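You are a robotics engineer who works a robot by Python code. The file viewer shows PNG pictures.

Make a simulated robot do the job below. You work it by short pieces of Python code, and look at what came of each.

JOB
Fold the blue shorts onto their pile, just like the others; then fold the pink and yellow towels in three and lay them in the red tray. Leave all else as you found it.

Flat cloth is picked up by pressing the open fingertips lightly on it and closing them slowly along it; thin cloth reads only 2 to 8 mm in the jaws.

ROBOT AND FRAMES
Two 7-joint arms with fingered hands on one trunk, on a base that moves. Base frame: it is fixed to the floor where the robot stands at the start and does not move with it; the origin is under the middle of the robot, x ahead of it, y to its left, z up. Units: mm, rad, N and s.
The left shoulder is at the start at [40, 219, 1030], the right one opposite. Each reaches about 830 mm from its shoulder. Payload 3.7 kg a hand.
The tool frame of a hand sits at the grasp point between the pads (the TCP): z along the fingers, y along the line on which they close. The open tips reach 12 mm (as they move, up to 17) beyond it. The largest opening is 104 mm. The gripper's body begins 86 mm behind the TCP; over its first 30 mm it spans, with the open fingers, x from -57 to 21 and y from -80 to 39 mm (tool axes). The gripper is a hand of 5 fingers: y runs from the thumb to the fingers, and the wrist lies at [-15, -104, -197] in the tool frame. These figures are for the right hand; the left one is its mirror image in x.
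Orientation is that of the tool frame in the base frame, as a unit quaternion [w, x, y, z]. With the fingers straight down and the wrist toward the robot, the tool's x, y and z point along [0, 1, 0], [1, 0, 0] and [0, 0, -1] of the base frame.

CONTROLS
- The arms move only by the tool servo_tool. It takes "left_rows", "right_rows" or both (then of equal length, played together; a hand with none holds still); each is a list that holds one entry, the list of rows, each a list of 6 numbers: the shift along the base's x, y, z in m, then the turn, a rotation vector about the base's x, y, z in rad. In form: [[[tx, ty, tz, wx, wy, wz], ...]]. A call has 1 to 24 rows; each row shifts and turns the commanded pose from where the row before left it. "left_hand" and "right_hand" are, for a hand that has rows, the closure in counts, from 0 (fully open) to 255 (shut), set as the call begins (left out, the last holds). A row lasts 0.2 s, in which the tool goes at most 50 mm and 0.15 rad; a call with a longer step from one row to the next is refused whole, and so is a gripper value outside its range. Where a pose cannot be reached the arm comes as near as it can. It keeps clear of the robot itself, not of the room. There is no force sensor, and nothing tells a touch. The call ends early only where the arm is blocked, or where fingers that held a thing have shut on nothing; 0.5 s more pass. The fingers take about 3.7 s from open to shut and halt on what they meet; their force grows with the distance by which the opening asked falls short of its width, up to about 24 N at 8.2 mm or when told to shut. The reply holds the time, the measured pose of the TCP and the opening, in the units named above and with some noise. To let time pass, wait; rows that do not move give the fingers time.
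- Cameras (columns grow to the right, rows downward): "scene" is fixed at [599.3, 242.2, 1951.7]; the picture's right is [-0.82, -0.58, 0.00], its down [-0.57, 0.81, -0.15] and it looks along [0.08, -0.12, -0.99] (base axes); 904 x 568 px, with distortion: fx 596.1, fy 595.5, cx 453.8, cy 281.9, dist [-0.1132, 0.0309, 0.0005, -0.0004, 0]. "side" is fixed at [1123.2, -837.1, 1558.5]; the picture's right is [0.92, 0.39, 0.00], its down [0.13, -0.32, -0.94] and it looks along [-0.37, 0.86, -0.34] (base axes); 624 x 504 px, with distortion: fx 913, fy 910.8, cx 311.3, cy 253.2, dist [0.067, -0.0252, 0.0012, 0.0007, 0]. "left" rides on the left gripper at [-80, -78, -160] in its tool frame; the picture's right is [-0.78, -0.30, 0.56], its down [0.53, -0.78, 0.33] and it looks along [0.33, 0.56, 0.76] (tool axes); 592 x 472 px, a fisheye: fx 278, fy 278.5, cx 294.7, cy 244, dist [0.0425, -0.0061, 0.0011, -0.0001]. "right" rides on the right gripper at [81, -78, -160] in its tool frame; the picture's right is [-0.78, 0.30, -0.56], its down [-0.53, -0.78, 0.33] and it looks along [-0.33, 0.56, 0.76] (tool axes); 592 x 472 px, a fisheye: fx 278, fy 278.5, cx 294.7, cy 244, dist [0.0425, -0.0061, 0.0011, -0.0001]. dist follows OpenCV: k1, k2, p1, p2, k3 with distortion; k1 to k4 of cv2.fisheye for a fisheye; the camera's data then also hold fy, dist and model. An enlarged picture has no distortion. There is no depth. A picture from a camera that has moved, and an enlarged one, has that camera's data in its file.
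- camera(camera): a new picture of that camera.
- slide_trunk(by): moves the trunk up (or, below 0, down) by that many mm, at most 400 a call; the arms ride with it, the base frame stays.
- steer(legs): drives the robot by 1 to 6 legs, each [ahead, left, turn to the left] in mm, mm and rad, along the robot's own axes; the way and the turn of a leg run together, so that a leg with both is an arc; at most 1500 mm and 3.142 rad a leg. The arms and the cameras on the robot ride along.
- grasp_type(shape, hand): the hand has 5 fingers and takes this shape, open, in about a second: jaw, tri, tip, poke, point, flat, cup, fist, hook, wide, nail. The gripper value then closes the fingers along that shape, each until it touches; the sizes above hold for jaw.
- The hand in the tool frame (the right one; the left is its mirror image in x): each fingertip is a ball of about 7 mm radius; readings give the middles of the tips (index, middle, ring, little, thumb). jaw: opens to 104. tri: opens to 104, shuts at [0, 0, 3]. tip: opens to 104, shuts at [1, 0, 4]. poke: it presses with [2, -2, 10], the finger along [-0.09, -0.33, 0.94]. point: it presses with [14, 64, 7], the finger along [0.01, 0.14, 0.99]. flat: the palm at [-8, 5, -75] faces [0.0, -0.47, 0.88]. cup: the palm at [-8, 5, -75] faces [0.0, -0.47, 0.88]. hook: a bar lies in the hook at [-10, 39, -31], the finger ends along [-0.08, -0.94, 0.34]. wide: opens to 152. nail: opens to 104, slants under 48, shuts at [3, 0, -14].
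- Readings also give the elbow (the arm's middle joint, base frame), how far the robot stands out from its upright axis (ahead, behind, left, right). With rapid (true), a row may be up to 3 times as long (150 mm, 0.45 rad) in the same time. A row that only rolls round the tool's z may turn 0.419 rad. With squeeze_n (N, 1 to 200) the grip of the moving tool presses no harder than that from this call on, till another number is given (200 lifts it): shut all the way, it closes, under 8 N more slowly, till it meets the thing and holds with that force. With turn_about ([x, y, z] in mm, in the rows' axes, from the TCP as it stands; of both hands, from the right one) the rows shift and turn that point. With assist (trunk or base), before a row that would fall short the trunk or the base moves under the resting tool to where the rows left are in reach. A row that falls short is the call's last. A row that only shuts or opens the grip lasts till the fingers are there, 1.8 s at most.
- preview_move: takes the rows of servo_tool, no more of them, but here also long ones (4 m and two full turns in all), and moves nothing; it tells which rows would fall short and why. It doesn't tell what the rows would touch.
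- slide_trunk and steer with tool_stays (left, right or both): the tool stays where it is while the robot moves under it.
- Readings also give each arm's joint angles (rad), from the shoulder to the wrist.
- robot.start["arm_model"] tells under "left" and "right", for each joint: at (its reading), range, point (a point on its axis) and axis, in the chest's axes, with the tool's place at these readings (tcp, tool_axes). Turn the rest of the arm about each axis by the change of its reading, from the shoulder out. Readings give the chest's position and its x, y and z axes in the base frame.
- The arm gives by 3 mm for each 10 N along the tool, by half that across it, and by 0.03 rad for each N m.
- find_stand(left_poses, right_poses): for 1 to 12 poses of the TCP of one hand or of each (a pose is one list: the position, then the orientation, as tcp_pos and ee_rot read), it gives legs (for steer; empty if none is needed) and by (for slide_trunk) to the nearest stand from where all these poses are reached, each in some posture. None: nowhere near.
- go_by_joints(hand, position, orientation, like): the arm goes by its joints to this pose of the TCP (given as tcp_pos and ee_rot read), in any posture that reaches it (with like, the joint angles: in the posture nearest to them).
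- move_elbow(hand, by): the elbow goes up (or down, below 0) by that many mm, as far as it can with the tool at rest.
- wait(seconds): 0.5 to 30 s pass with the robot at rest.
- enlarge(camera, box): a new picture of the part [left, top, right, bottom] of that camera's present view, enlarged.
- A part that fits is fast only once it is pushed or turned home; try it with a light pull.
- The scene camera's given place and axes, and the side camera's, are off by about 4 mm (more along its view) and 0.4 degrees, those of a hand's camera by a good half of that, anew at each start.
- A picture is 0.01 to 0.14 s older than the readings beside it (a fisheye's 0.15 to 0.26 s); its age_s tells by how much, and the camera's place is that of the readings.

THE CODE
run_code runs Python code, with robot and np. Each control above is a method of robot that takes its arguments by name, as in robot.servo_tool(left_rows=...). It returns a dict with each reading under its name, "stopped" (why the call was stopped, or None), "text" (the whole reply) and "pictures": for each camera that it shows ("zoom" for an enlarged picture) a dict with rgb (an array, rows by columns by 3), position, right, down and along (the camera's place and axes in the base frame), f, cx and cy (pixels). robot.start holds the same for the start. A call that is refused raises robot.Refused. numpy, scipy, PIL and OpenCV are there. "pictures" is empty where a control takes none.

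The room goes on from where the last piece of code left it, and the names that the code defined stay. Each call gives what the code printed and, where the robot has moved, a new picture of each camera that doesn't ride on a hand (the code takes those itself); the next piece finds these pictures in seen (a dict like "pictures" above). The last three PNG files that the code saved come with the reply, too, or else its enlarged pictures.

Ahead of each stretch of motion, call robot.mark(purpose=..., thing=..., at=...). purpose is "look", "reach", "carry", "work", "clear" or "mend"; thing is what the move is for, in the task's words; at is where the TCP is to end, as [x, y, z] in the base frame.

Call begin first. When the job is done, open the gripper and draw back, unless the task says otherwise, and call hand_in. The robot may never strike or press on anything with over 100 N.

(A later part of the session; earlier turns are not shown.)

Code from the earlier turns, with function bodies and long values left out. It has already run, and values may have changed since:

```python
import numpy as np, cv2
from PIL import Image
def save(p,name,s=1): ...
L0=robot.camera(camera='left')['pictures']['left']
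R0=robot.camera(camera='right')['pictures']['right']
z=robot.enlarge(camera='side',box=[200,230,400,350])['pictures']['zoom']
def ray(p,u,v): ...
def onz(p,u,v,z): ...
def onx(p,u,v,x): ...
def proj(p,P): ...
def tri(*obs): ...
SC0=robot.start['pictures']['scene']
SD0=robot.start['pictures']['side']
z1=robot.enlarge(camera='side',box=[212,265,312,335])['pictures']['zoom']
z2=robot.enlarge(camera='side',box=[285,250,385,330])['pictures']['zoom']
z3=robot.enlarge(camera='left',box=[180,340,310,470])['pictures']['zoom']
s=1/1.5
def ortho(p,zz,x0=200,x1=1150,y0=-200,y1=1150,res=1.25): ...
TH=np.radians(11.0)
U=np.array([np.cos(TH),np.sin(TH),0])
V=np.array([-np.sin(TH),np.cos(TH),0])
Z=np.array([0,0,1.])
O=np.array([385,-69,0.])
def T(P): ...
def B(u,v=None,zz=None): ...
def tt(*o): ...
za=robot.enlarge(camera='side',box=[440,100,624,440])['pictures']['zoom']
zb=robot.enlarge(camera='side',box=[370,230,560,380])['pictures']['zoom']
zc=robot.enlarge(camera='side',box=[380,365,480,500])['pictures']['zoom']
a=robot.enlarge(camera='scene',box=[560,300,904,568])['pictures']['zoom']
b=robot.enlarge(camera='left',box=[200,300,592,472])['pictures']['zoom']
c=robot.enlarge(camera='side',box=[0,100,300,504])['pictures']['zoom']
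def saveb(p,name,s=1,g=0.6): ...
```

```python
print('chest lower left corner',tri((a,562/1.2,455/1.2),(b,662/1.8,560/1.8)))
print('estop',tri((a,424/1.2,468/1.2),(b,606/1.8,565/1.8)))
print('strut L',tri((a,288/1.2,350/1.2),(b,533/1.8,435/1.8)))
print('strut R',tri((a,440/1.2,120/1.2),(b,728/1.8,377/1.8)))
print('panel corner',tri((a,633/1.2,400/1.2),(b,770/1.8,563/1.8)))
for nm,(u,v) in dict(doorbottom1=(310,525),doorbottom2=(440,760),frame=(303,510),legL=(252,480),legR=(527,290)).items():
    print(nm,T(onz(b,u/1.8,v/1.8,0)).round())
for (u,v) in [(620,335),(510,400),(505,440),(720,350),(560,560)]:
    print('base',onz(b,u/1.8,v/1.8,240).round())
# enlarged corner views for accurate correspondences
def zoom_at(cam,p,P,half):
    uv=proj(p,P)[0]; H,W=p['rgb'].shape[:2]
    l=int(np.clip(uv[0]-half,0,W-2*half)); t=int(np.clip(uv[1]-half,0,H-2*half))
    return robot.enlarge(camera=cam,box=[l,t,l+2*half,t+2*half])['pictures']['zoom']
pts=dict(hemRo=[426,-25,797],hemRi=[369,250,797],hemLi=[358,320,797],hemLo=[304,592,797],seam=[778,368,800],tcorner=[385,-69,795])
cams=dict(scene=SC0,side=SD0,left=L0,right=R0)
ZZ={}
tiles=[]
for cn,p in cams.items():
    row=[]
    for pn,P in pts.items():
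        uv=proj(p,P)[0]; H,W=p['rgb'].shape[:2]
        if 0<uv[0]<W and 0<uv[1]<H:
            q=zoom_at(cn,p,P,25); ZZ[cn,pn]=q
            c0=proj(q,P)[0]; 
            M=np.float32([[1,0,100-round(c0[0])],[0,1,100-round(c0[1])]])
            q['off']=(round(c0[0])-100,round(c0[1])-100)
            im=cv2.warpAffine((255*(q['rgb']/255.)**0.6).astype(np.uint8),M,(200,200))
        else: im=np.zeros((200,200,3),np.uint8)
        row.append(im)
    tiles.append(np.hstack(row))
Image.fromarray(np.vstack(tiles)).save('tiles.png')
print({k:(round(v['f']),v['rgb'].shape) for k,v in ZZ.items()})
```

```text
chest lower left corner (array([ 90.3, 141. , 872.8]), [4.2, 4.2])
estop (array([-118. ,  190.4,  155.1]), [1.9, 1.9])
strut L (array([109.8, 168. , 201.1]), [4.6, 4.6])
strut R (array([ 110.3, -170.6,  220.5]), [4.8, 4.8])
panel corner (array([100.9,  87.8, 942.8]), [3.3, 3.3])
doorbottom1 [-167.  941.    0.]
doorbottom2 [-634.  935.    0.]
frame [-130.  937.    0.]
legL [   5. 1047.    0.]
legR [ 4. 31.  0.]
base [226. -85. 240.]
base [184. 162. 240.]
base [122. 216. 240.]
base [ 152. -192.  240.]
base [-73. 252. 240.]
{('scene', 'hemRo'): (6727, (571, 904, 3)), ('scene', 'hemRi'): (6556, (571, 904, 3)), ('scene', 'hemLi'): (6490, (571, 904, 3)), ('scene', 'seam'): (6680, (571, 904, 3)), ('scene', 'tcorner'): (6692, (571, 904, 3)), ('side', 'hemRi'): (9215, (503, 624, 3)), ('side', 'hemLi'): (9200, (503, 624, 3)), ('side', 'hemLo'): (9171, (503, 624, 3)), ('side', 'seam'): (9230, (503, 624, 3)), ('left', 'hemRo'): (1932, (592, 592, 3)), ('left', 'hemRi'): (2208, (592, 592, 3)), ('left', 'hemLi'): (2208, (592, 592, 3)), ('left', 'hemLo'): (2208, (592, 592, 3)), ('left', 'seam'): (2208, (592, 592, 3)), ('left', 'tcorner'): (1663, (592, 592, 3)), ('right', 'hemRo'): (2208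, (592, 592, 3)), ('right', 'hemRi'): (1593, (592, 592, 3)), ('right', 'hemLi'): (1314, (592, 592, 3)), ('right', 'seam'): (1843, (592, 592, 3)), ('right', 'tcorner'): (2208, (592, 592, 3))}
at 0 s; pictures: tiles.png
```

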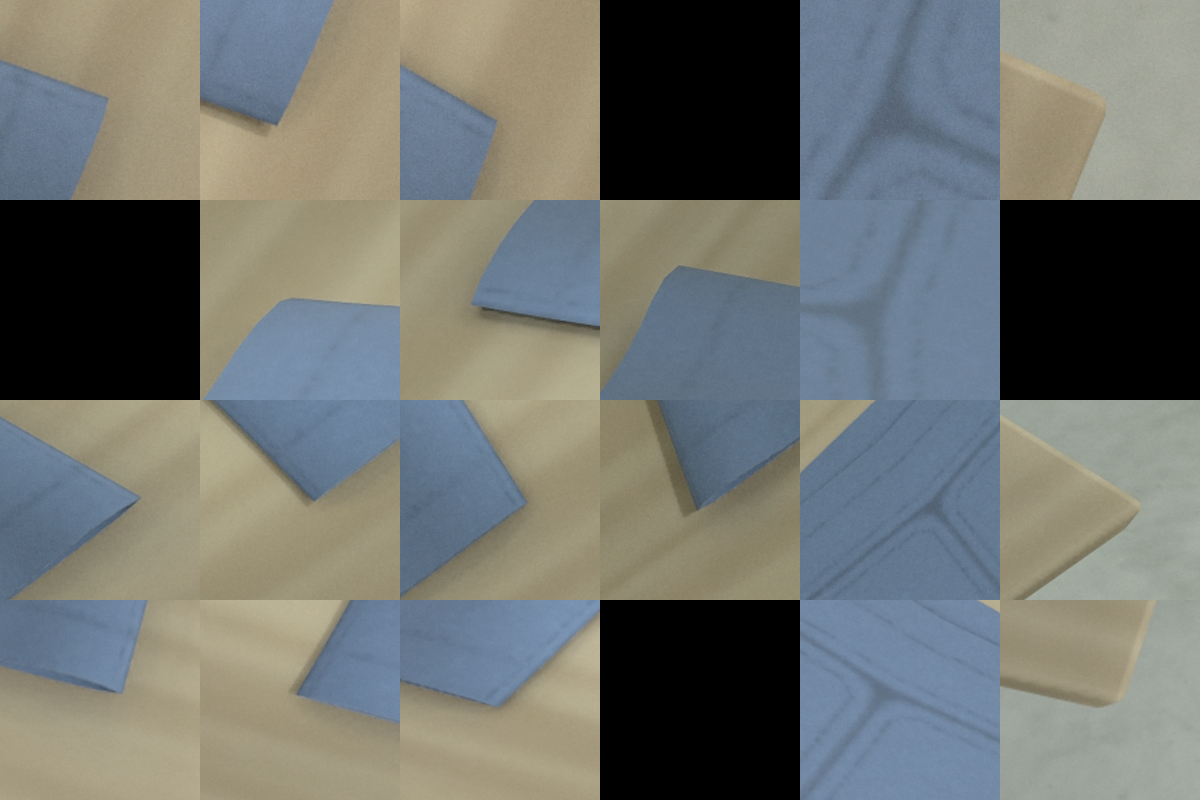

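```python
from scipy.optimize import least_squares
from scipy.spatial.transform import Rotation as Ro
obs=[]
tl={'scene':dict(hemRo=(107,99),hemRi=(77,125),hemLi=(96,121),seam=(93,122),tcorner=(105,104)),
'side':dict(hemRi=(80,104),hemLi=(73,104),hemLo=(70,72),seam=(72,112)),
'left':dict(hemRo=(139,98),hemRi=(116,101),hemLi=(126,103),hemLo=(100,110),seam=(135,111),tcorner=(140,107)),
'right':dict(hemRo=(123,93),hemRi=(99,95),hemLi=(100,107),seam=(83,95),tcorner=(120,100))}
for cn,d in tl.items():
    for pn,(u,v) in d.items():
        q=ZZ[cn,pn]; obs.append((cn,pn,ray(q,u+q['off'][0],v+q['off'][1])[1],0.0008 if pn!='tcorner' else 0.0015))
def addo(pn,sig,**k):
    for cn,(p,u,v) in k.items(): obs.append((cn,pn,ray(p,u,v)[1],sig))
addo('waistR',0.003,scene=(SC0,357,265),left=(L0,709/2,340/2),right=(R0,392/2,260/2))
addo('waistL',0.003,scene=(SC0,267,451),side=(SD0,454,378),left=(L0,538/2,504/2),right=(R0,175/2,156/2))
addo('crotch',0.003,scene=(SC0,450,421),side=(SD0,263,423),left=(L0,727/2,556/2),right=(R0,170/2,357/2))
addo('ybotR',0.003,scene=(SC0,333,185),left=(L0,677/2,216/2),right=(R0,505/2,179/2),side=(SD0,481,431))
addo('pbotR',0.003,scene=(SC0,246,364),left=(L0,523/2,374/2),right=(R0,297/2,78/2))
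addo('gw1',0.0015,side=(z2,648*s,450*s),left=(z3,440*s,95*s))
addo('gw2',0.0015,side=(z2,776*s,139*s),left=(z3,270*s,245*s))
addo('gf1',0.002,side=(z1,76*s,380*s),left=(z3,680*s,449*s))
addo('gf2',0.002,side=(z,170,143),left=(z3,362*s,677*s))
addo('tcL',0.002,side=(z,133,158),left=(z3,362*s,772*s))
addo('estop',0.002,scene=(a,424/1.2,468/1.2),left=(b,606/1.8,565/1.8))
addo('panel',0.002,scene=(a,633/1.2,400/1.2),left=(b,770/1.8,563/1.8))
addo('strutL',0.003,scene=(a,288/1.2,350/1.2),left=(b,533/1.8,435/1.8))
addo('strutR',0.003,scene=(a,440/1.2,120/1.2),left=(b,728/1.8,377/1.8))
def q2R(q): return Ro.from_quat([q[1],q[2],q[3],q[0]]).as_matrix()
def tips(st,h): return np.array(st[h+'_tcp_pos'])+np.array(st[h+'_fingertips'])@q2R(st[h+'_ee_rot']).T
names=sorted({o[1] for o in obs}); cn_=list(cams)
def init(pn):
    A=np.zeros((3,3)); bb=np.zeros(3)
    for c_,p_,d,_ in obs:
        if p_==pn: M=np.eye(3)-np.outer(d,d); A+=M; bb+=M@cams[c_]['position']
    return np.linalg.solve(A,bb)
x0=np.concatenate([np.zeros(24)]+[init(n) for n in names]+[[795]])
def res(x):
    r=[]; P={n:x[24+3*i:27+3*i] for i,n in enumerate(names)}; zt=x[-1]
    for i,c_ in enumerate(cn_):
        r+=list(x[6*i:6*i+3]/4); r+=list(x[6*i+3:6*i+6]/np.radians(0.35))
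    for c_,p_,d,sg in obs:
        i=cn_.index(c_); dd=Ro.from_rotvec(x[6*i+3:6*i+6]).apply(d); e=P[p_]-cams[c_]['position']-x[6*i:6*i+3]; e/=np.linalg.norm(e)
        r+=list(np.cross(dd,e)/sg)
    for n in ['hemRo','hemRi','hemLi','hemLo','seam']: r.append((P[n][2]-zt-4)/1.5)
    for n in ['tcorner','tcL']: r.append((P[n][2]-zt+1)/2)
    r.append((P['strutL'][0]-P['strutR'][0])/4); r.append((P['strutL'][1]+P['strutR'][1])/5); r.append((P['strutL'][2]-P['strutR'][2])/5)
    return np.array(r)
sol=least_squares(res,x0,loss='soft_l1'); x=sol.x
print('cost',sol.cost,'zt',x[-1], 'sd',np.sqrt(np.linalg.inv(sol.jac.T@sol.jac)[-1,-1]))
CORR={c_:(x[6*i:6*i+3].copy(),x[6*i+3:6*i+6].copy()) for i,c_ in enumerate(cn_)}
for c_ in cn_: print(c_,CORR[c_][0].round(1),np.degrees(CORR[c_][1]).round(2))
for i,n in enumerate(names): print(n,x[24+3*i:27+3*i].round(1),T(x[24+3*i:27+3*i]).round(1))
for h in ['left','right']:
    print(h,tips(robot.start,h).round(), proj(SC0,tips(robot.start,h)).round(1).tolist(), proj(SD0,tips(robot.start,h)).round(1).tolist())
```

```text
cost 15.392391727926046 zt 789.6714185269389 sd 5.53380171994254
scene [ 0.8 -0.9 -2. ] [-0.16 -0.04  0.23]
side [ 0.4 -0.2  0. ] [-0.1  -0.08 -0.18]
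left [-5.5  1.2  4.1] [ 0.09 -0.72  0.47]
right [ 2.3 -0.8 -1.2] [ 0.04  0.35 -0.53]
crotch [550.3 321.3 794.6] [236.8 351.6 794.6]
estop [-81.3 187.2 242.1] [-408.9  340.4  242.1]
gf1 [271.6 688.2 814.4] [ 33.2 764.9 814.4]
gf2 [218.8 962.5 813.8] [  33.7 1044.3  813.8]
gw1 [519.7 831.6 809.3] [304.1 858.3 809.3]
gw2 [ 481.  1023.8  809.7] [ 302.7 1054.4  809.7]
hemLi [357.6 318.7 793.1] [ 47.1 385.8 793.1]
hemLo [301.3 600.4 794.5] [ 45.5 673.1 794.5]
hemRi [370.9 250.7 793.3] [ 47.1 316.5 793.3]
hemRo [428.1 -30.9 794.3] [ 49.6  29.2 794.3]
panel [ 98.1  83.1 930.3] [-252.6  204.1  930.3]
pbotR [880.9 430.1 980.1] [582.  395.3 980.1]
seam [778.5 368.5 793.5] [469.7 354.4 793.5]
strutL [126.4 165.9 252.7] [-209.   279.9  252.7]
strutR [ 125.8 -165.4  252.8] [-272.8  -45.2  252.8]
tcL [172.1 998.6 788.4] [  -5.3 1088.6  788.4]
tcorner [385.4 -75.6 788.5] [ -0.9  -6.6 788.5]
waistL [800.3 569.3 804.7] [529.5 547.3 804.7]
waistR [870.  184.9 809.6] [524.5 156.7 809.6]
ybotR [942.4 112.7 989.4] [581.8  72.  989.4]
left [[ 409.  241. 1317.]
 [ 409.  258. 1316.]
 [ 411.  275. 1320.]
 [ 408.  291. 1338.]
 [ 292.  248. 1319.]] [[602.9, 473.3], [593.0, 486.3], [583.6, 500.0], [581.5, 518.4], [690.6, 541.8]] [[142.6, 104.1], [149.8, 102.8], [156.9, 98.1], [160.0, 83.1], [75.6, 95.6]]
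right [[ 413.  -40. 1268.]
 [ 414.  -57. 1267.]
 [ 414.  -74. 1271.]
 [ 413.  -88. 1291.]
 [ 296.  -46. 1269.]] [[718.1, 263.6], [724.4, 251.9], [733.0, 240.1], [747.1, 227.2], [801.0, 315.5]] [[12.7, 188.8], [2.9, 193.4], [-8.2, 194.0], [-20.5, 180.2], [-71.8, 178.3]]
at 0 s; pictures: none, as the robot has not moved
```

```python
def corr(p,cn):
    q=dict(p); dt,dr=CORR[cn]; Rr=Ro.from_rotvec(dr)
    q['position']=np.array(p['position'])+dt
    for k in ('right','down','along'): q[k]=Rr.apply(np.array(p[k]))
    return q
def vedge(o1,o2):
    (p1,u1,v1),(p2,u2,v2)=o1,o2
    a1,d1=ray(p1,u1,v1); a2,d2=ray(p2,u2,v2)
    t=np.linalg.solve(np.array([d1[:2],-d2[:2]]).T,(a2-a1)[:2]); return T(a1+t[0]*d1).round(),T(a2+t[1]*d2).round()
cc=corr(c,'side'); bc=corr(b,'left')
print(vedge((cc,322/1.6,10/1.6),(bc,0,797/1.8)),vedge((cc,345/1.6,490/1.6),(bc,300/1.8,532/1.8)))
print(vedge((cc,352/1.6,10/1.6),(bc,0,745/1.8)),vedge((cc,375/1.6,465/1.6),(bc,295/1.8,512/1.8)))
print(vedge((cc,398/1.6,10/1.6),(bc,0,735/1.8)))
for nm,(u,v) in dict(doorbottom1=(310,525),doorbottom2=(440,760),frame=(303,510),legL=(252,480),legR=(527,290),wallfloor=(262,520),wf2=(255,490)).items():
    print(nm,T(onz(bc,u/1.8,v/1.8,0)).round())
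d=robot.enlarge(camera='left',box=[220,385,400,472])['pictures']['zoom']; saveb(d,'d.png',1.8)
AM=robot.start['arm_model']
def fk(h,q):
    m=AM[h]; Rm=np.eye(3); t=np.zeros(3); pts=[]; axs=[]
    for i in range(7):
        p=np.array(m['point'][i]); ax=np.array(m['axis'][i]); ax=ax/np.linalg.norm(ax)
        pts.append(Rm@p+t); axs.append(Rm@ax)
        Ri=Ro.from_rotvec(ax*(q[i]-m['at'][i])).as_matrix()
        t=Rm@(p-Ri@p)+t; Rm=Rm@Ri
    return Rm@np.array(m['tcp'])+t, Rm@np.array(m['tool_axes']).T, np.array(pts), np.array(axs)
for h in ['left','right']:
    p,Rm,P_,A_=fk(h,AM[h]['at']); print(np.linalg.norm(np.diff(P_,axis=0),axis=1).round(), (Rm.T@(P_[5]-p)).round(),(Rm.T@A_[6]).round(2))
    for q in ([0]*7,[0,0,0,1.57,0,0,0],[0.5,0.5,0,1.0,0,0,0]):
        p,Rm,P_,A_=fk(h,q); print(q,p.round(),P_[3].round(),P_[5].round(),Rm.round(2).T.tolist())
```

```text
(array([-156.,  970., 1177.]), array([-156.,  970., 1013.])) (array([-159.,  962.,  601.]), array([-159.,  962.,   41.]))
(array([-119.,  964., 1179.]), array([-119.,  964., 1011.])) (array([-115.,  950.,  644.]), array([-115.,  950.,   34.]))
(array([-121., 1121., 1150.]), array([-121., 1121.,  904.]))
doorbottom1 [-160.  942.    0.]
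doorbottom2 [-624.  929.    0.]
frame [-122.  939.    0.]
legL [  12. 1051.    0.]
legR [19. 32.  0.]
wallfloor [ -89. 1081.   -0.]
wf2 [ -15. 1057.    0.]
[ 69.  95. 223.  96. 199.  55.] [  15. -104. -197.] [ 0.  -0.6 -0.8]
[0, 0, 0, 0, 0, 0, 0] [   5.  204. -830.] [  60.  219. -316.] [  40.  219. -609.] [[0.0, 1.0, 0.0], [0.8, 0.0, -0.6], [-0.6, 0.0, -0.8]]
[0, 0, 0, 1.57, 0, 0, 0] [ 573.  204. -372.] [  60.  219. -316.] [ 353.  219. -337.] [[-0.0, 1.0, 0.0], [0.6, -0.0, 0.8], [0.8, 0.0, -0.6]]
[0.5, 0.5, 0, 1.0, 0, 0, 0] [ 683.  513. -297.] [ 191.  371. -234.] [ 471.  455. -256.] [[-0.23, 0.88, 0.42], [0.68, -0.17, 0.72], [0.7, 0.45, -0.56]]
[ 69.  95. 223.  96. 199.  55.] [ -15. -104. -197.] [-0.   0.6  0.8]
[0, 0, 0, 0, 0, 0, 0] [   4. -204. -830.] [  60. -220. -317.] [  40. -219. -610.] [[0.0, 1.0, 0.0], [0.8, 0.0, -0.6], [-0.6, 0.0, -0.8]]
[0, 0, 0, 1.57, 0, 0, 0] [ 573. -205. -373.] [  60. -220. -317.] [ 353. -220. -337.] [[-0.0, 1.0, 0.0], [0.6, -0.0, 0.8], [0.8, 0.0, -0.6]]
[0.5, 0.5, 0, 1.0, 0, 0, 0] [ 683. -514. -298.] [ 191. -372. -234.] [ 471. -456. -256.] [[0.23, 0.88, -0.42], [0.68, 0.17, 0.72], [0.7, -0.45, -0.56]]
at 0 s; pictures: d.png
```

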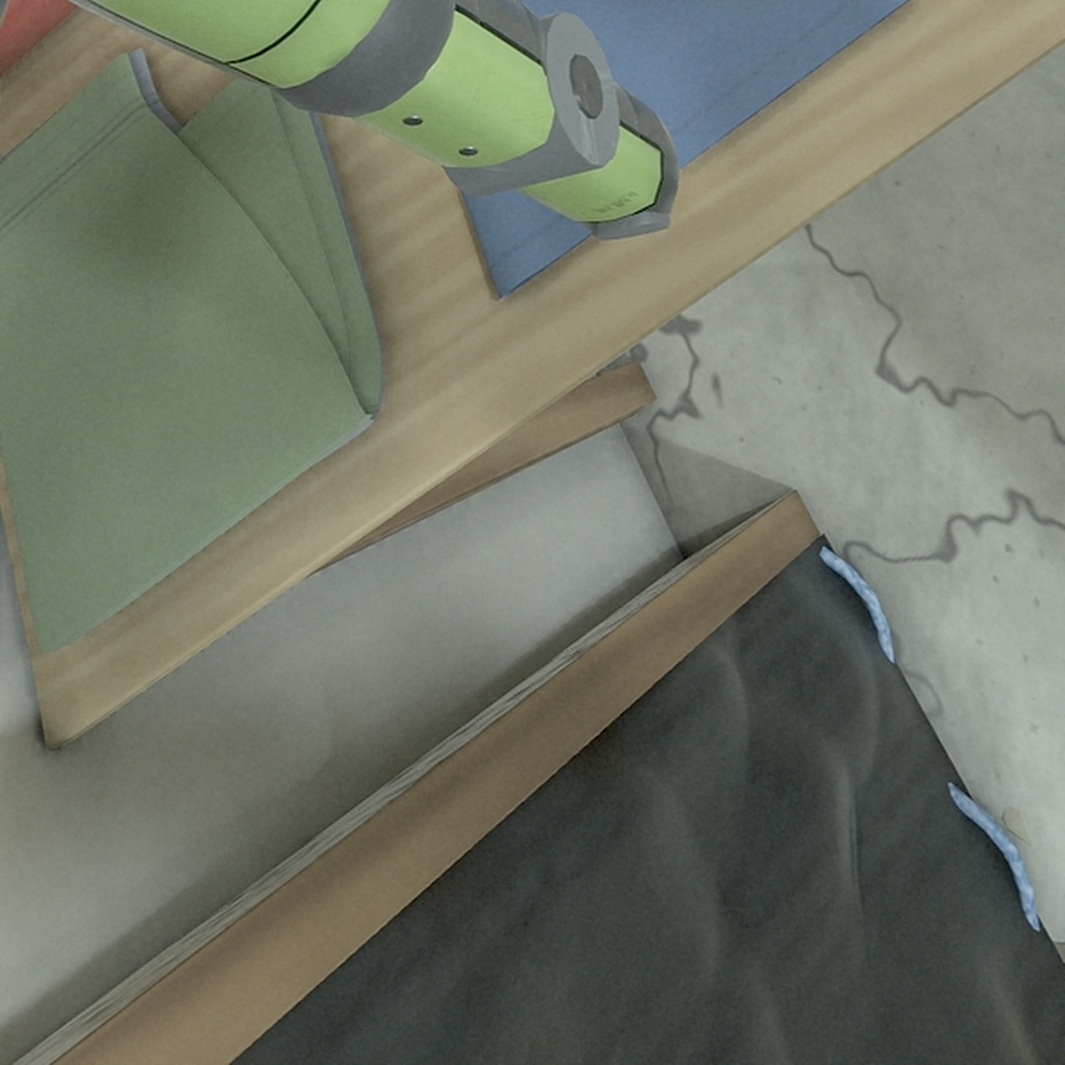

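```python
ZT=790.
RT=np.stack([U,V,Z],1)   # table -> base
def Rz(a): return Ro.from_euler('z',a,degrees=True).as_matrix()
def toolR(h,yaw=0,lean=0,pitch=0):
    """table-frame tool axes. yaw: tool y from +u toward +v; lean>0: wrist toward the index side; pitch>0: fingers point toward +tool y (wrist goes back)"""
    R0=np.array([[0,1,0],[1,0,0],[0,0,-1.]]).T
    sg=1 if h=='right' else -1
    return Rz(yaw)@R0@Ro.from_euler('x',-pitch,degrees=True).as_matrix()@Ro.from_euler('y',-sg*lean,degrees=True).as_matrix()
for h in ['left','right']:
    w=np.array([15 if h=='left' else -15,-104,-197.])
    print(h,(toolR(h,0,25,0)@w).round(),(toolR(h,0,0,20)@w).round())
def chestT(st):  # stand (u,v,heading deg rel. table,trunk z)
    return Rz(st[2]),np.array([st[0],st[1],st[3]])
def ik(h,p,Rm,q0,qn=None,it=60):
    q=np.array(q0,float); lo,hi=np.array(AM[h]['range']).T
    for k in range(it):
        pp,RR,P_,A_=fk(h,q)
        e=np.r_[(p-pp)/300,Ro.from_matrix(Rm@RR.T).as_rotvec()]
        J=np.vstack([np.cross(A_,pp-P_).T/300,A_.T])
        Ji=J.T@np.linalg.inv(J@J.T+1e-3*np.eye(6))
        dq=Ji@e
        if qn is not None and k<it-10: dq+=(np.eye(7)-np.linalg.pinv(J)@J)@(qn-q)*0.2
        n=np.abs(dq).max()
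        if n>0.3: dq*=0.3/n
        q=np.clip(q+dq,lo+0.02,hi-0.02)
        if qn is None and np.abs(e).max()<1e-3: break
    pp,RR,P_,A_=fk(h,q)
    return q,np.linalg.norm(p-pp)+100*np.linalg.norm(Ro.from_matrix(Rm@RR.T).as_rotvec()),P_
def ikT(h,st,p,Rm,q0,qn=None,it=60):
    Rc,tc=chestT(st); q,e,P_=ik(h,Rc.T@(np.array(p,float)-tc),Rc.T@Rm,q0,qn,it)
    return q,e,P_@Rc.T+tc
qn=np.array([0.7,0.7,-0.6,1.3,0,0,0])
for h,p,Rm in [('left',(500,545,800),toolR('left',-90,25)),('left',(500,170,800),toolR('left',-90,25)),('right',(85,655,800),toolR('right',90,0)),('right',(85,50,800),toolR('right',90,0))]:
    for st in [(-150,450,0,1030),(-150,300,0,1030),(-150,380,-10,1030)]:
        q,e,P_=ikT(h,st,p,Rm,qn,qn); print(h,p,st,round(e),q.round(2),P_[3].round(),P_[5].round())
```

```text
left [-104.  -70.  185.] [-165.   15.  150.]
right [-104.   70.  185.] [-165.  -15.  150.]
left (500, 545, 800) (-150, 450, 0, 1030) 0 [ 1.78  0.4  -2.18  1.09 -0.51  0.61  1.56] [ 184.  778. 1080.] [430. 649. 985.]
left (500, 545, 800) (-150, 300, 0, 1030) 0 [ 1.54  0.7  -1.68  0.97 -0.87  0.96  1.45] [ 145.  708. 1020.] [430. 649. 985.]
left (500, 545, 800) (-150, 380, -10, 1030) 0 [ 1.59  0.91 -1.75  1.31 -1.03  0.77  1.74] [ 175.  787. 1031.] [430. 649. 985.]
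left (500, 170, 800) (-150, 450, 0, 1030) 174 [ 1.31 -0.37 -0.61  0.35  0.7  -0.92 -1.03] [175. 543. 971.] [430. 397. 972.]
left (500, 170, 800) (-150, 300, 0, 1030) 0 [ 1.22 -0.28 -0.57  0.6   0.83 -1.11 -1.21] [179. 421. 943.] [430. 274. 985.]
left (500, 170, 800) (-150, 380, -10, 1030) 0 [ 1.23 -0.23 -0.59  0.6   0.77 -1.06 -1.06] [203. 455. 944.] [430. 274. 985.]
right (85, 655, 800) (-150, 450, 0, 1030) 0 [ 1.01 -0.14 -1.29  1.91  0.94 -1.43  0.25] [157. 292. 870.] [100. 551. 997.]
right (85, 655, 800) (-150, 300, 0, 1030) 129 [ 1.06 -0.38 -1.32  1.32  0.9  -1.29  0.14] [143. 216. 894.] [163. 501. 961.]
right (85, 655, 800) (-150, 380, -10, 1030) 65 [ 1.   -0.38 -1.36  1.55  0.95 -1.35  0.09] [115. 248. 880.] [129. 525. 976.]
right (85, 50, 800) (-150, 450, 0, 1030) 0 [ 0.03  2.22 -0.77  2.04 -0.27  0.94  0.96] [-100.  -32. 1211.] [100. -54. 997.]
right (85, 50, 800) (-150, 300, 0, 1030) 0 [ 0.72  1.72 -0.92  2.43  2.05 -0.96 -1.05] [-121. -236. 1061.] [100. -54. 997.]
right (85, 50, 800) (-150, 380, -10, 1030) 0 [ 0.69  1.52 -0.78  2.14 -1.05  1.27  1.9 ] [-173. -160. 1015.] [100. -54. 997.]
at 0 s; pictures: none, as the robot has not moved
```

```python
def segd(a,b,c,d):
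    ts=np.linspace(0,1,12)[:,None]; P=a+(b-a)*ts; Q=c+(d-c)*ts
    return np.linalg.norm(P[:,None]-Q[None],axis=2).min()
def swivels(h,st,p,Rm,n=24):
    """all postures (normal shoulder branch) for a pose"""
    out=[]
    rng=np.random.default_rng(0)
    for k in range(n):
        q0=np.array([rng.uniform(0,2.2),rng.uniform(-.3,1.3),rng.uniform(-2.3,0.3),1.3,rng.uniform(-2,2),rng.choice([-1,1])*0.8,rng.uniform(-2,2)])
        q,e,P_=ikT(h,st,p,Rm,q0)
        if e<2 and q[1]<1.6: out.append((q,P_))
    out.sort(key=lambda o:o[1][3][2])
    return out
S0=(-160,510,0,1060); S1=(-175,320,-12,1060)
for nm,h,st,p,Rm in [('L start','left',S0,(500,528,802),toolR('left',-90,20)),('R start','right',S0,(85,650,802),toolR('right',90,0)),
   ('L end','left',S1,(500,205,815),toolR('left',-90,20,-15)),('R end','right',S1,(85,80,815),toolR('right',90,0,20)),
   ('R apex','right',S0,(85,500,1030),toolR('right',90,0,10))]:
    o=swivels(h,st,p,Rm); print(nm,len(o))
    for q,P_ in o[::max(1,len(o)//7)]: print('   ',q.round(2),P_[3].round(),P_[5].round())
print(robot.find_stand.__doc__)
```

```text
L start 19
    [ 1.07 -0.21  0.07  0.79  0.45 -1.46 -1.53] [162. 665. 929.] [447. 632. 992.]
    [ 1.11 -0.36  0.48  0.79  0.07 -1.51 -1.69] [157. 626. 944.] [447. 632. 992.]
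    [ 1.21  0.13 -0.89  0.79  1.33 -1.16 -1.27] [181. 753. 962.] [447. 632. 992.]
    [ 1.28  0.17 -1.1   0.79  1.53 -1.07 -1.26] [185. 765. 980.] [447. 632. 992.]
    [ 1.42  0.21 -1.5   0.79  1.9  -0.92 -1.29] [ 191.  775. 1016.] [447. 632. 992.]
    [ 1.45  0.21 -1.56  0.79  1.97 -0.89 -1.3 ] [ 192.  775. 1022.] [447. 632. 992.]
    [ 1.47  0.21 -1.63  0.79  2.04 -0.87 -1.31] [ 193.  775. 1029.] [447. 632. 992.]
    [ 1.52  0.2  -1.76  0.79 -0.96  0.82  1.79] [ 194.  773. 1041.] [447. 632. 992.]
    [ 1.62  0.17 -2.03  0.79 -0.63  0.75  1.69] [ 195.  765. 1067.] [447. 632. 992.]
    [ 1.77  0.04 -2.55  0.79  0.09  0.69  1.37] [ 194.  731. 1106.] [447. 632. 993.]
R start 23
    [ 0.19 -0.38 -0.77  2.08 -2.81  1.99  2.59] [-50. 421. 780.] [100. 546. 999.]
    [ 0.51 -0.12 -0.96  2.08 -2.47  1.78  2.98] [ 42. 345. 793.] [100. 546. 999.]
    [ 0.74  0.01 -1.13  2.08  0.85 -1.57  0.06] [101. 304. 833.] [100. 546. 999.]
    [ 0.89  0.07 -1.25  2.08  0.93 -1.44  0.17] [132. 286. 867.] [100. 546. 999.]
    [ 1.07  0.12 -1.39  2.08  1.   -1.28  0.28] [160. 272. 911.] [100. 546. 999.]
    [ 1.45  0.13 -1.69  2.08  1.1  -0.93  0.5 ] [ 194.  268. 1019.] [100. 546. 999.]
    [ 2.14 -0.16 -2.21  2.08  0.71 -0.23  1.42] [ 148.  355. 1217.] [100. 546. 999.]
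    [ 2.28 -0.27 -2.3   2.08 -0.15 -0.17  2.38] [ 118.  388. 1246.] [100. 546. 999.]
L end 21
    [ 1.28 -0.32  0.26  0.49 -0.07 -1.34 -1.36] [178. 371. 992.] [ 447.  257. 1026.]
    [ 1.29 -0.36  0.42  0.49 -0.22 -1.33 -1.4 ] [175. 363. 995.] [ 447.  257. 1026.]
    [ 1.4  -0.05 -1.08  0.49  1.19 -1.17 -1.07] [ 209.  428. 1016.] [ 447.  257. 1026.]
    [ 1.48 -0.02 -1.43  0.49  1.53 -1.08 -1.05] [ 212.  433. 1034.] [ 447.  257. 1026.]
    [ 1.51 -0.02 -1.58  0.49  1.69 -1.04 -1.05] [ 213.  434. 1043.] [ 447.  257. 1026.]
    [ 1.59 -0.03 -1.91  0.49 -1.11  0.96  2.06] [ 213.  431. 1060.] [ 447.  257. 1026.]
    [ 1.68 -0.09 -2.37  0.49 -0.59  0.87  1.96] [ 208.  418. 1082.] [ 447.  257. 1026.]
R end 18
    [ 0.22  0.45  0.13  2.06  1.7  -1.99 -0.97] [-132.  -57.  787.] [100. -86. 965.]
    [ 0.2   0.63  0.02  2.06  1.78 -1.8  -1.01] [-151. -100.  813.] [100. -86. 965.]
    [ 0.54  1.21 -0.7   2.06 -0.97  1.19  1.88] [-168. -206.  962.] [100. -86. 965.]
    [ 0.78  1.28 -1.    2.06 -0.89  1.1   1.8 ] [-163. -213.  992.] [100. -86. 965.]
    [ 1.06  1.31 -1.33  2.06 -0.81  1.03  1.74] [-157. -217. 1016.] [100. -86. 965.]
    [ 1.13  1.32 -1.41  2.06  2.35 -1.02 -1.42] [-156. -218. 1021.] [100. -86. 965.]
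    [ 1.32  1.32 -1.63  2.06  2.4  -0.98 -1.46] [-152. -219. 1035.] [100. -86. 965.]
    [ 1.64  1.3  -1.99  2.06  2.5  -0.93 -1.55] [-144. -219. 1059.] [100. -86. 965.]
    [ 2.09  1.17 -2.55  2.06 -0.39  0.82  1.36] [-121. -211. 1111.] [100. -85. 965.]
R apex 19
    [ 1.11  0.07 -0.35  2.35 -1.52  1.99 -2.8 ] [172. 274. 936.] [ 100.  363. 1206.]
    [ 1.11  0.08 -0.35  2.35 -1.52  1.98 -2.8 ] [172. 273. 936.] [ 100.  363. 1206.]
    [ 1.29  0.43 -0.6   2.35  1.75 -1.57  0.3 ] [167. 169. 996.] [ 100.  363. 1206.]
    [ 1.65  0.72 -1.02  2.35  1.93 -1.13  0.18] [ 129.   95. 1091.] [ 100.  363. 1206.]
    [ 1.94  0.8  -1.34  2.35  2.07 -0.91  0.06] [  96.   75. 1149.] [ 100.  363. 1206.]
    [ 2.    0.81 -1.4   2.35  2.1  -0.87  0.03] [  90.   73. 1160.] [ 100.  363. 1206.]
    [ 2.31  0.81 -1.74  2.35 -0.83  0.69  2.98] [  54.   73. 1214.] [ 100.  363. 1206.]
    [ 2.31  0.81 -1.74  2.35 -0.83  0.69  2.98] [  54.   73. 1214.] [ 100.  363. 1206.]
    [ 2.93  0.53 -2.43  2.35  0.28  0.5   1.92] [ -46.  141. 1332.] [ 100.  363. 1206.]
    [ 2.94  0.52 -2.44  2.35 -2.84 -0.5  -1.24] [ -48.  143. 1333.] [ 100.  363. 1206.]
None
at 0 s; pictures: none, as the robot has not moved
```

```python
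ST=dict(robot.start); LOG=[]
def upd(r,quiet=False):
    for k,v in r.items():
        if k not in('pictures','text'): ST[k]=v
    LOG.append({k:v for k,v in r.items() if k!='pictures'})
    if r.get('stopped'): print('STOPPED:',r['stopped'])
    if not quiet: show()
    return r
def pose(h): return T(ST[h+'_tcp_pos']),RT.T@q2R(ST[h+'_ee_rot'])
def stand():
    x,y,hd=ST['robot x, y, heading']; p=T([x,y,0]); return np.array([p[0],p[1],np.degrees(hd-TH),ST['chest position'][2]])
def tipsT(h): return np.array([T(t) for t in tips(ST,h)])
def show():
    print('t',ST['clock'],'stand',stand().round(1))
    for h in('left','right'):
        print(' ',h,'tcp',pose(h)[0].round(1),'w',ST[h+'_grip_width'],'elbow',T(ST[h+'_elbow']).round(),'q',np.round(ST[h+'_joint angles'],2))
def R2q(Rm):
    x,y,z_,w=Ro.from_matrix(Rm).as_quat(); return [float(w),float(x),float(y),float(z_)]
def leg_to(u,v,hd):
    s_=stand(); d=np.array([u-s_[0],v-s_[1]]); a=np.radians(s_[2]); dth=np.radians(hd)-a
    loc=np.array([[np.cos(a),np.sin(a)],[-np.sin(a),np.cos(a)]])@d
    if abs(dth)>1e-4:
        M=np.array([[np.sin(dth),-(1-np.cos(dth))],[1-np.cos(dth),np.sin(dth)]])/dth; loc=np.linalg.solve(M,loc)
    return [float(loc[0]),float(loc[1]),float(dth)]
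def mark(purpose,thing,p): robot.mark(purpose=purpose,thing=thing,at=[float(x) for x in B(p)])
pl=np.array([610,25,950.]); Rl=toolR('left',-90,20)
q,e,P_=ik('left',pl-np.array([0,0,1030]),Rl,[1.42,0.3,-1.5,1.0,1.9,-0.92,-1.29]); print(q.round(2),e,P_[3])
mark('reach','blue shorts',(500,528,900))
r=upd(robot.go_by_joints(hand='left',position=pl.tolist(),orientation=R2q(Rl),like=[float(x) for x in q]))
print(r['text'])
```

```text
[ 1.73  0.38 -1.48  1.14  1.92 -1.1  -0.95] 0.0011259173145134545 [337.85323992 316.1546134   51.59756928]
t 6.3 stand [-364.1  140.6  -11.1 1029.4]
  left tcp [238.2  49.2 949.8] w 103.6 elbow [  27.  389. 1083.] q [ 1.74  0.38 -1.49  1.15  1.92 -1.09 -0.94]
  right tcp [ -24.    27.4 1271.2] w 103.6 elbow [-258. -181. 1312.] q [ 2.72  0.31 -1.61  1.3   2.01 -1.8   1.02]
clock: 6.3
left_tcp_pos: [609.4, 24.7, 949.8]
left_ee_rot: [0.0, 0.985, 0.002, 0.174]
left_grip_width: 103.6
left_shape: jaw
left_fingertips: [[-6.5, 57.8, 2.9], [10.6, 58.6, 3.9], [27.6, 59.9, -0.1], [42.8, 56.7, -18.8], [-0.2, -59.0, 1.7]]
left_joint angles: [1.742, 0.379, -1.489, 1.152, 1.92, -1.089, -0.939]
left_elbow: [337.1, 318.0, 1082.8]
right_tcp_pos: [356.2, -46.7, 1271.2]
right_ee_rot: [0.003, 0.705, 0.71, 0.001]
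right_grip_width: 103.6
right_shape: jaw
right_fingertips: [[6.0, 58.0, 3.5], [-11.2, 58.6, 4.4], [-28.2, 58.3, 0.5], [-42.7, 57.4, -18.8], [0.5, -59.3, 1.6]]
right_joint angles: [2.724, 0.307, -1.613, 1.297, 2.009, -1.798, 1.025]
right_elbow: [165.9, -296.1, 1312.3]
trunk travel left (down, up): [-267.0, 204.0]
robot x, y, heading: [0.8, -0.4, -0.001]
stands out: [650.0, 410.0, 390.0, 360.0]
chest position: [1.7, 0.1, 1029.4]
chest axes: [[1.0, 0.0, -0.0016], [0.0, 1.0, -0.0002], [0.0016, 0.0002, 1.0]]
at 6 s; pictures: scene, side
```

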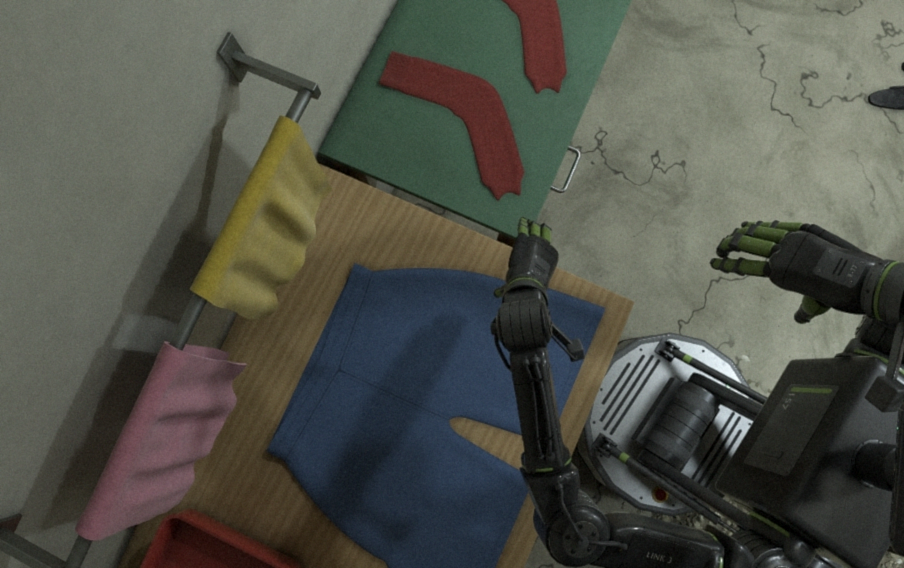

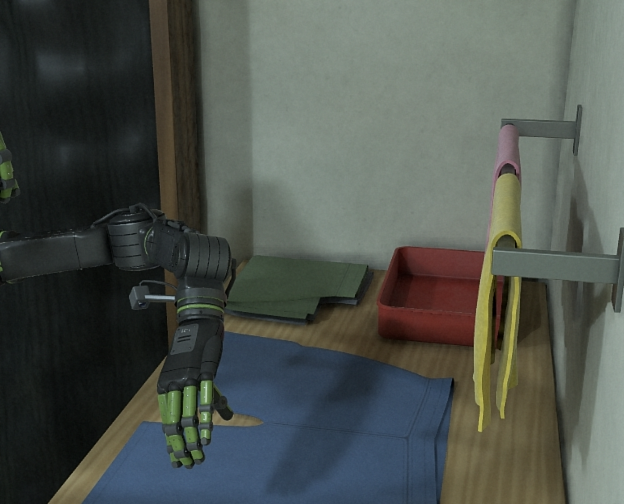

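```python
L1=robot.camera(camera='left')['pictures']['left']; ST1=dict(ST); SD1=seen['side']; SC1=seen['scene']
zt1=robot.enlarge(camera='side',box=[140,380,260,480])['pictures']['zoom']
leg=leg_to(-160,510,0); print(leg)
r=upd(robot.steer(legs=[leg]))
L2=robot.camera(camera='left')['pictures']['left']; R2=robot.camera(camera='right')['pictures']['right']
saveb(L1,'l1.png',1.5,0.7); saveb(L2,'l2.png',1.5,0.7); saveb(R2,'r2.png',1.5,0.7)
```

```text
[167.77809021235197, 387.894092415543, 0.19298621771937624]
t 9.3 stand [-1.6670e+02  5.0730e+02  1.0000e-01  1.0295e+03]
  left tcp [444.2 536.6 949.6] w 103.6 elbow [ 170.  827. 1083.] q [ 1.74  0.38 -1.49  1.15  1.92 -1.09 -0.94]
  right tcp [ 191.5  463.2 1271. ] w 103.6 elbow [   2.  213. 1312.] q [ 2.72  0.3  -1.61  1.3   2.01 -1.8   1.02]
at 9 s; pictures: scene, side, l1.png, l2.png, r2.png
```

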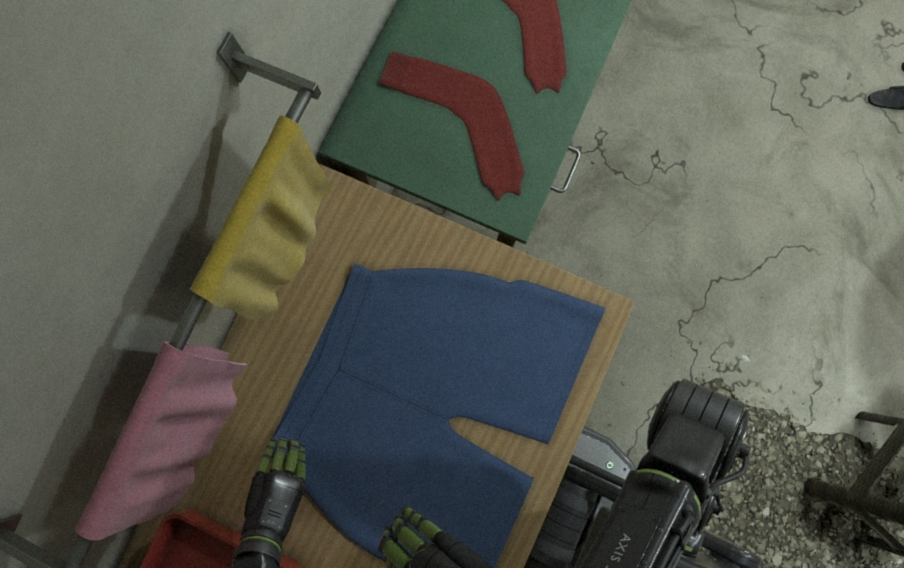

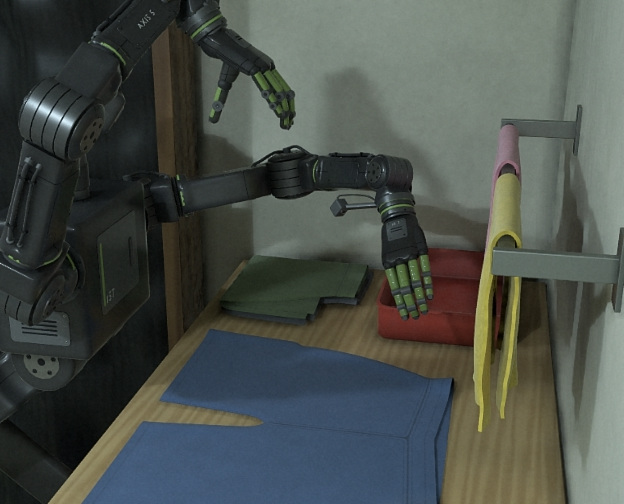

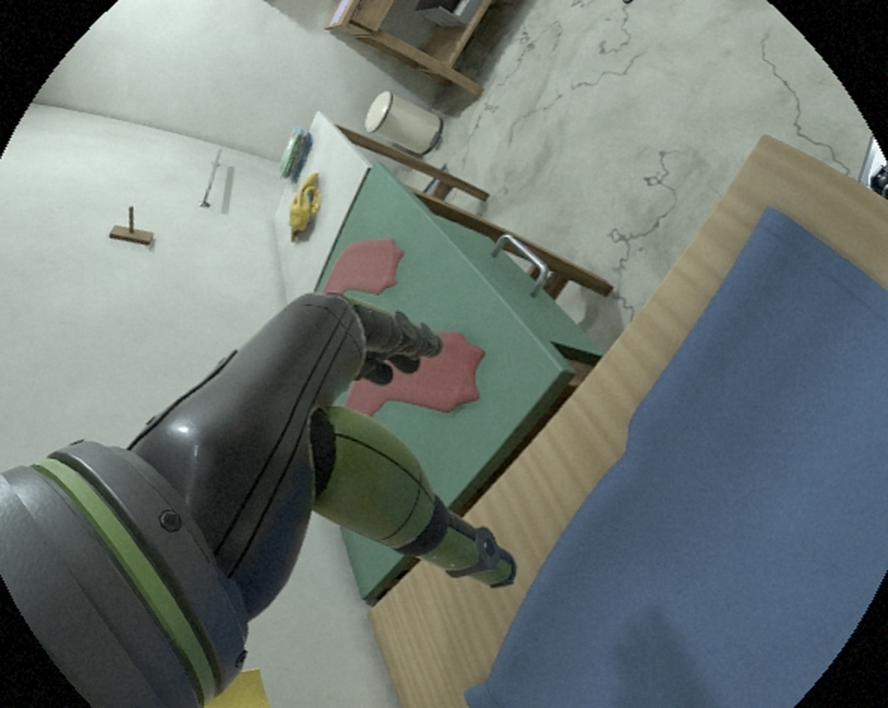

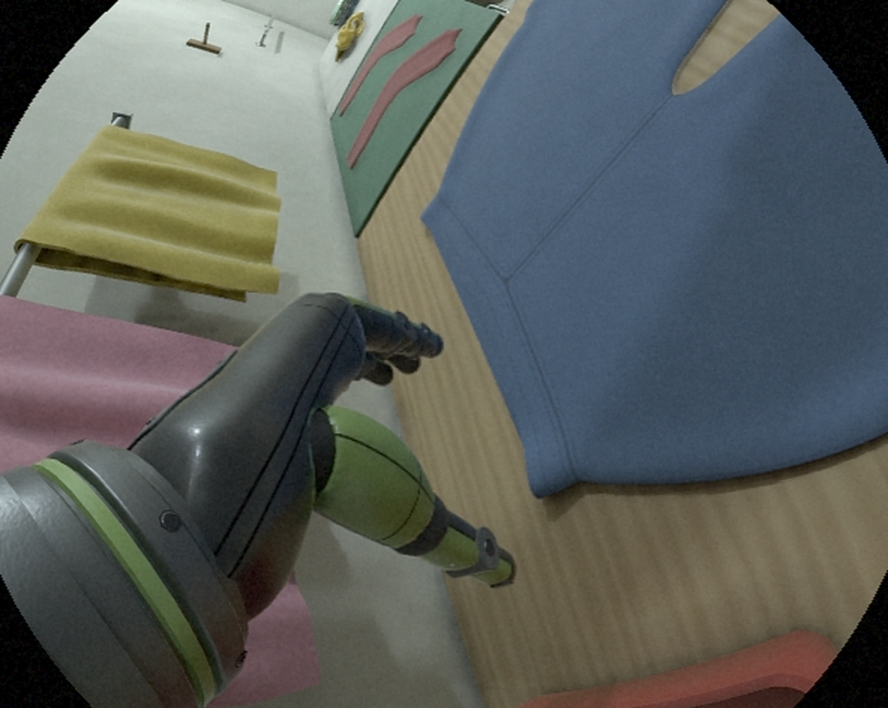

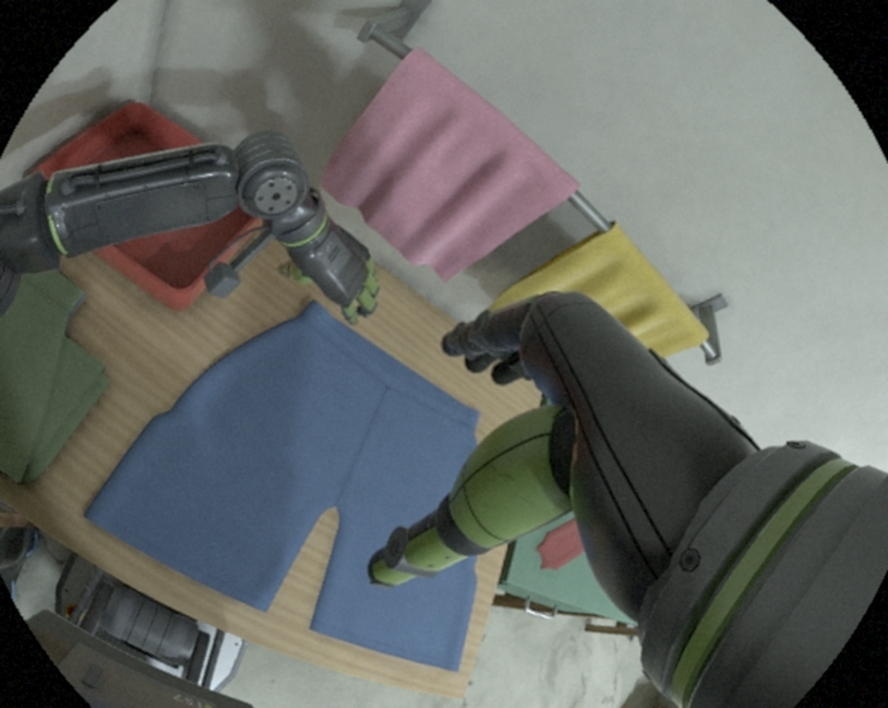

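```python
SCc=corr(seen['scene'],'scene'); SDc=corr(seen['side'],'side'); ST2=dict(ST); SC2=seen['scene']; SD2=seen['side']
for uv in [(810,485),(858,416),(880,550)]: print('stool',T(onz(SCc,*uv,0)).round())
PT=dict(hemRo=B(49.6,29.2,794),hemRi=B(47,316.5,793),hemLi=B(47,386,793),hemLo=B(45.5,673,794),seam=B(470,354,793.5),waistL=B(529,547,805),waistR=B(525,157,808))
def tile(q,P,n=200,g=0.6):
    c0=proj(q,P)[0]; q['off']=(round(c0[0])-n//2,round(c0[1])-n//2)
    M=np.float32([[1,0,-q['off'][0]],[0,1,-q['off'][1]]])
    return cv2.warpAffine((255*(q['rgb']/255.)**g).astype(np.uint8),M,(n,n))
Z2={}; row=[]
for cn,p,pn in [('left',L2,'seam'),('left',L2,'waistR'),('left',L2,'waistL'),('right',R2,'seam'),('right',R2,'hemLo'),('right',R2,'hemLi'),('right',R2,'hemRi'),('right',R2,'hemRo')]:
    q=zoom_at(cn,p,PT[pn],40); Z2[cn,pn]=q; row.append(tile(q,PT[pn],250))
Image.fromarray(np.vstack([np.hstack(row[:4]),np.hstack(row[4:])])).save('tiles.png')
zs=robot.enlarge(camera='side',box=[370,260,450,330])['pictures']['zoom']
def dots(p,P,name,s=1.5,g=0.6,rad=None):
    im=cv2.resize((255*(p['rgb']/255.)**g).astype(np.uint8),None,fx=s,fy=s,interpolation=cv2.INTER_CUBIC)
    P=np.atleast_2d(P)
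    for X,uv in zip(P,proj(p,P)):
        c_=tuple(int(round((x+0.5)*s-0.5)) for x in uv); cv2.circle(im,c_,2,(255,0,0),-1)
        if rad: cv2.circle(im,c_,int(rad*p['f']*s/np.linalg.norm(X-p['position'])),(255,0,0),1)
    Image.fromarray(im).save(name)
dots(corr(zs,'side'),tips(ST,'left'),'zs.png',rad=7)
dots(corr(zt1,'side'),tips(ST1,'left'),'zt1.png',rad=7)
```

```text
stool [-966.  126.    0.]
stool [-1045.  -153.     0.]
stool [-1276.   229.     0.]
at 9 s; pictures: tiles.png, zs.png, zt1.png
```

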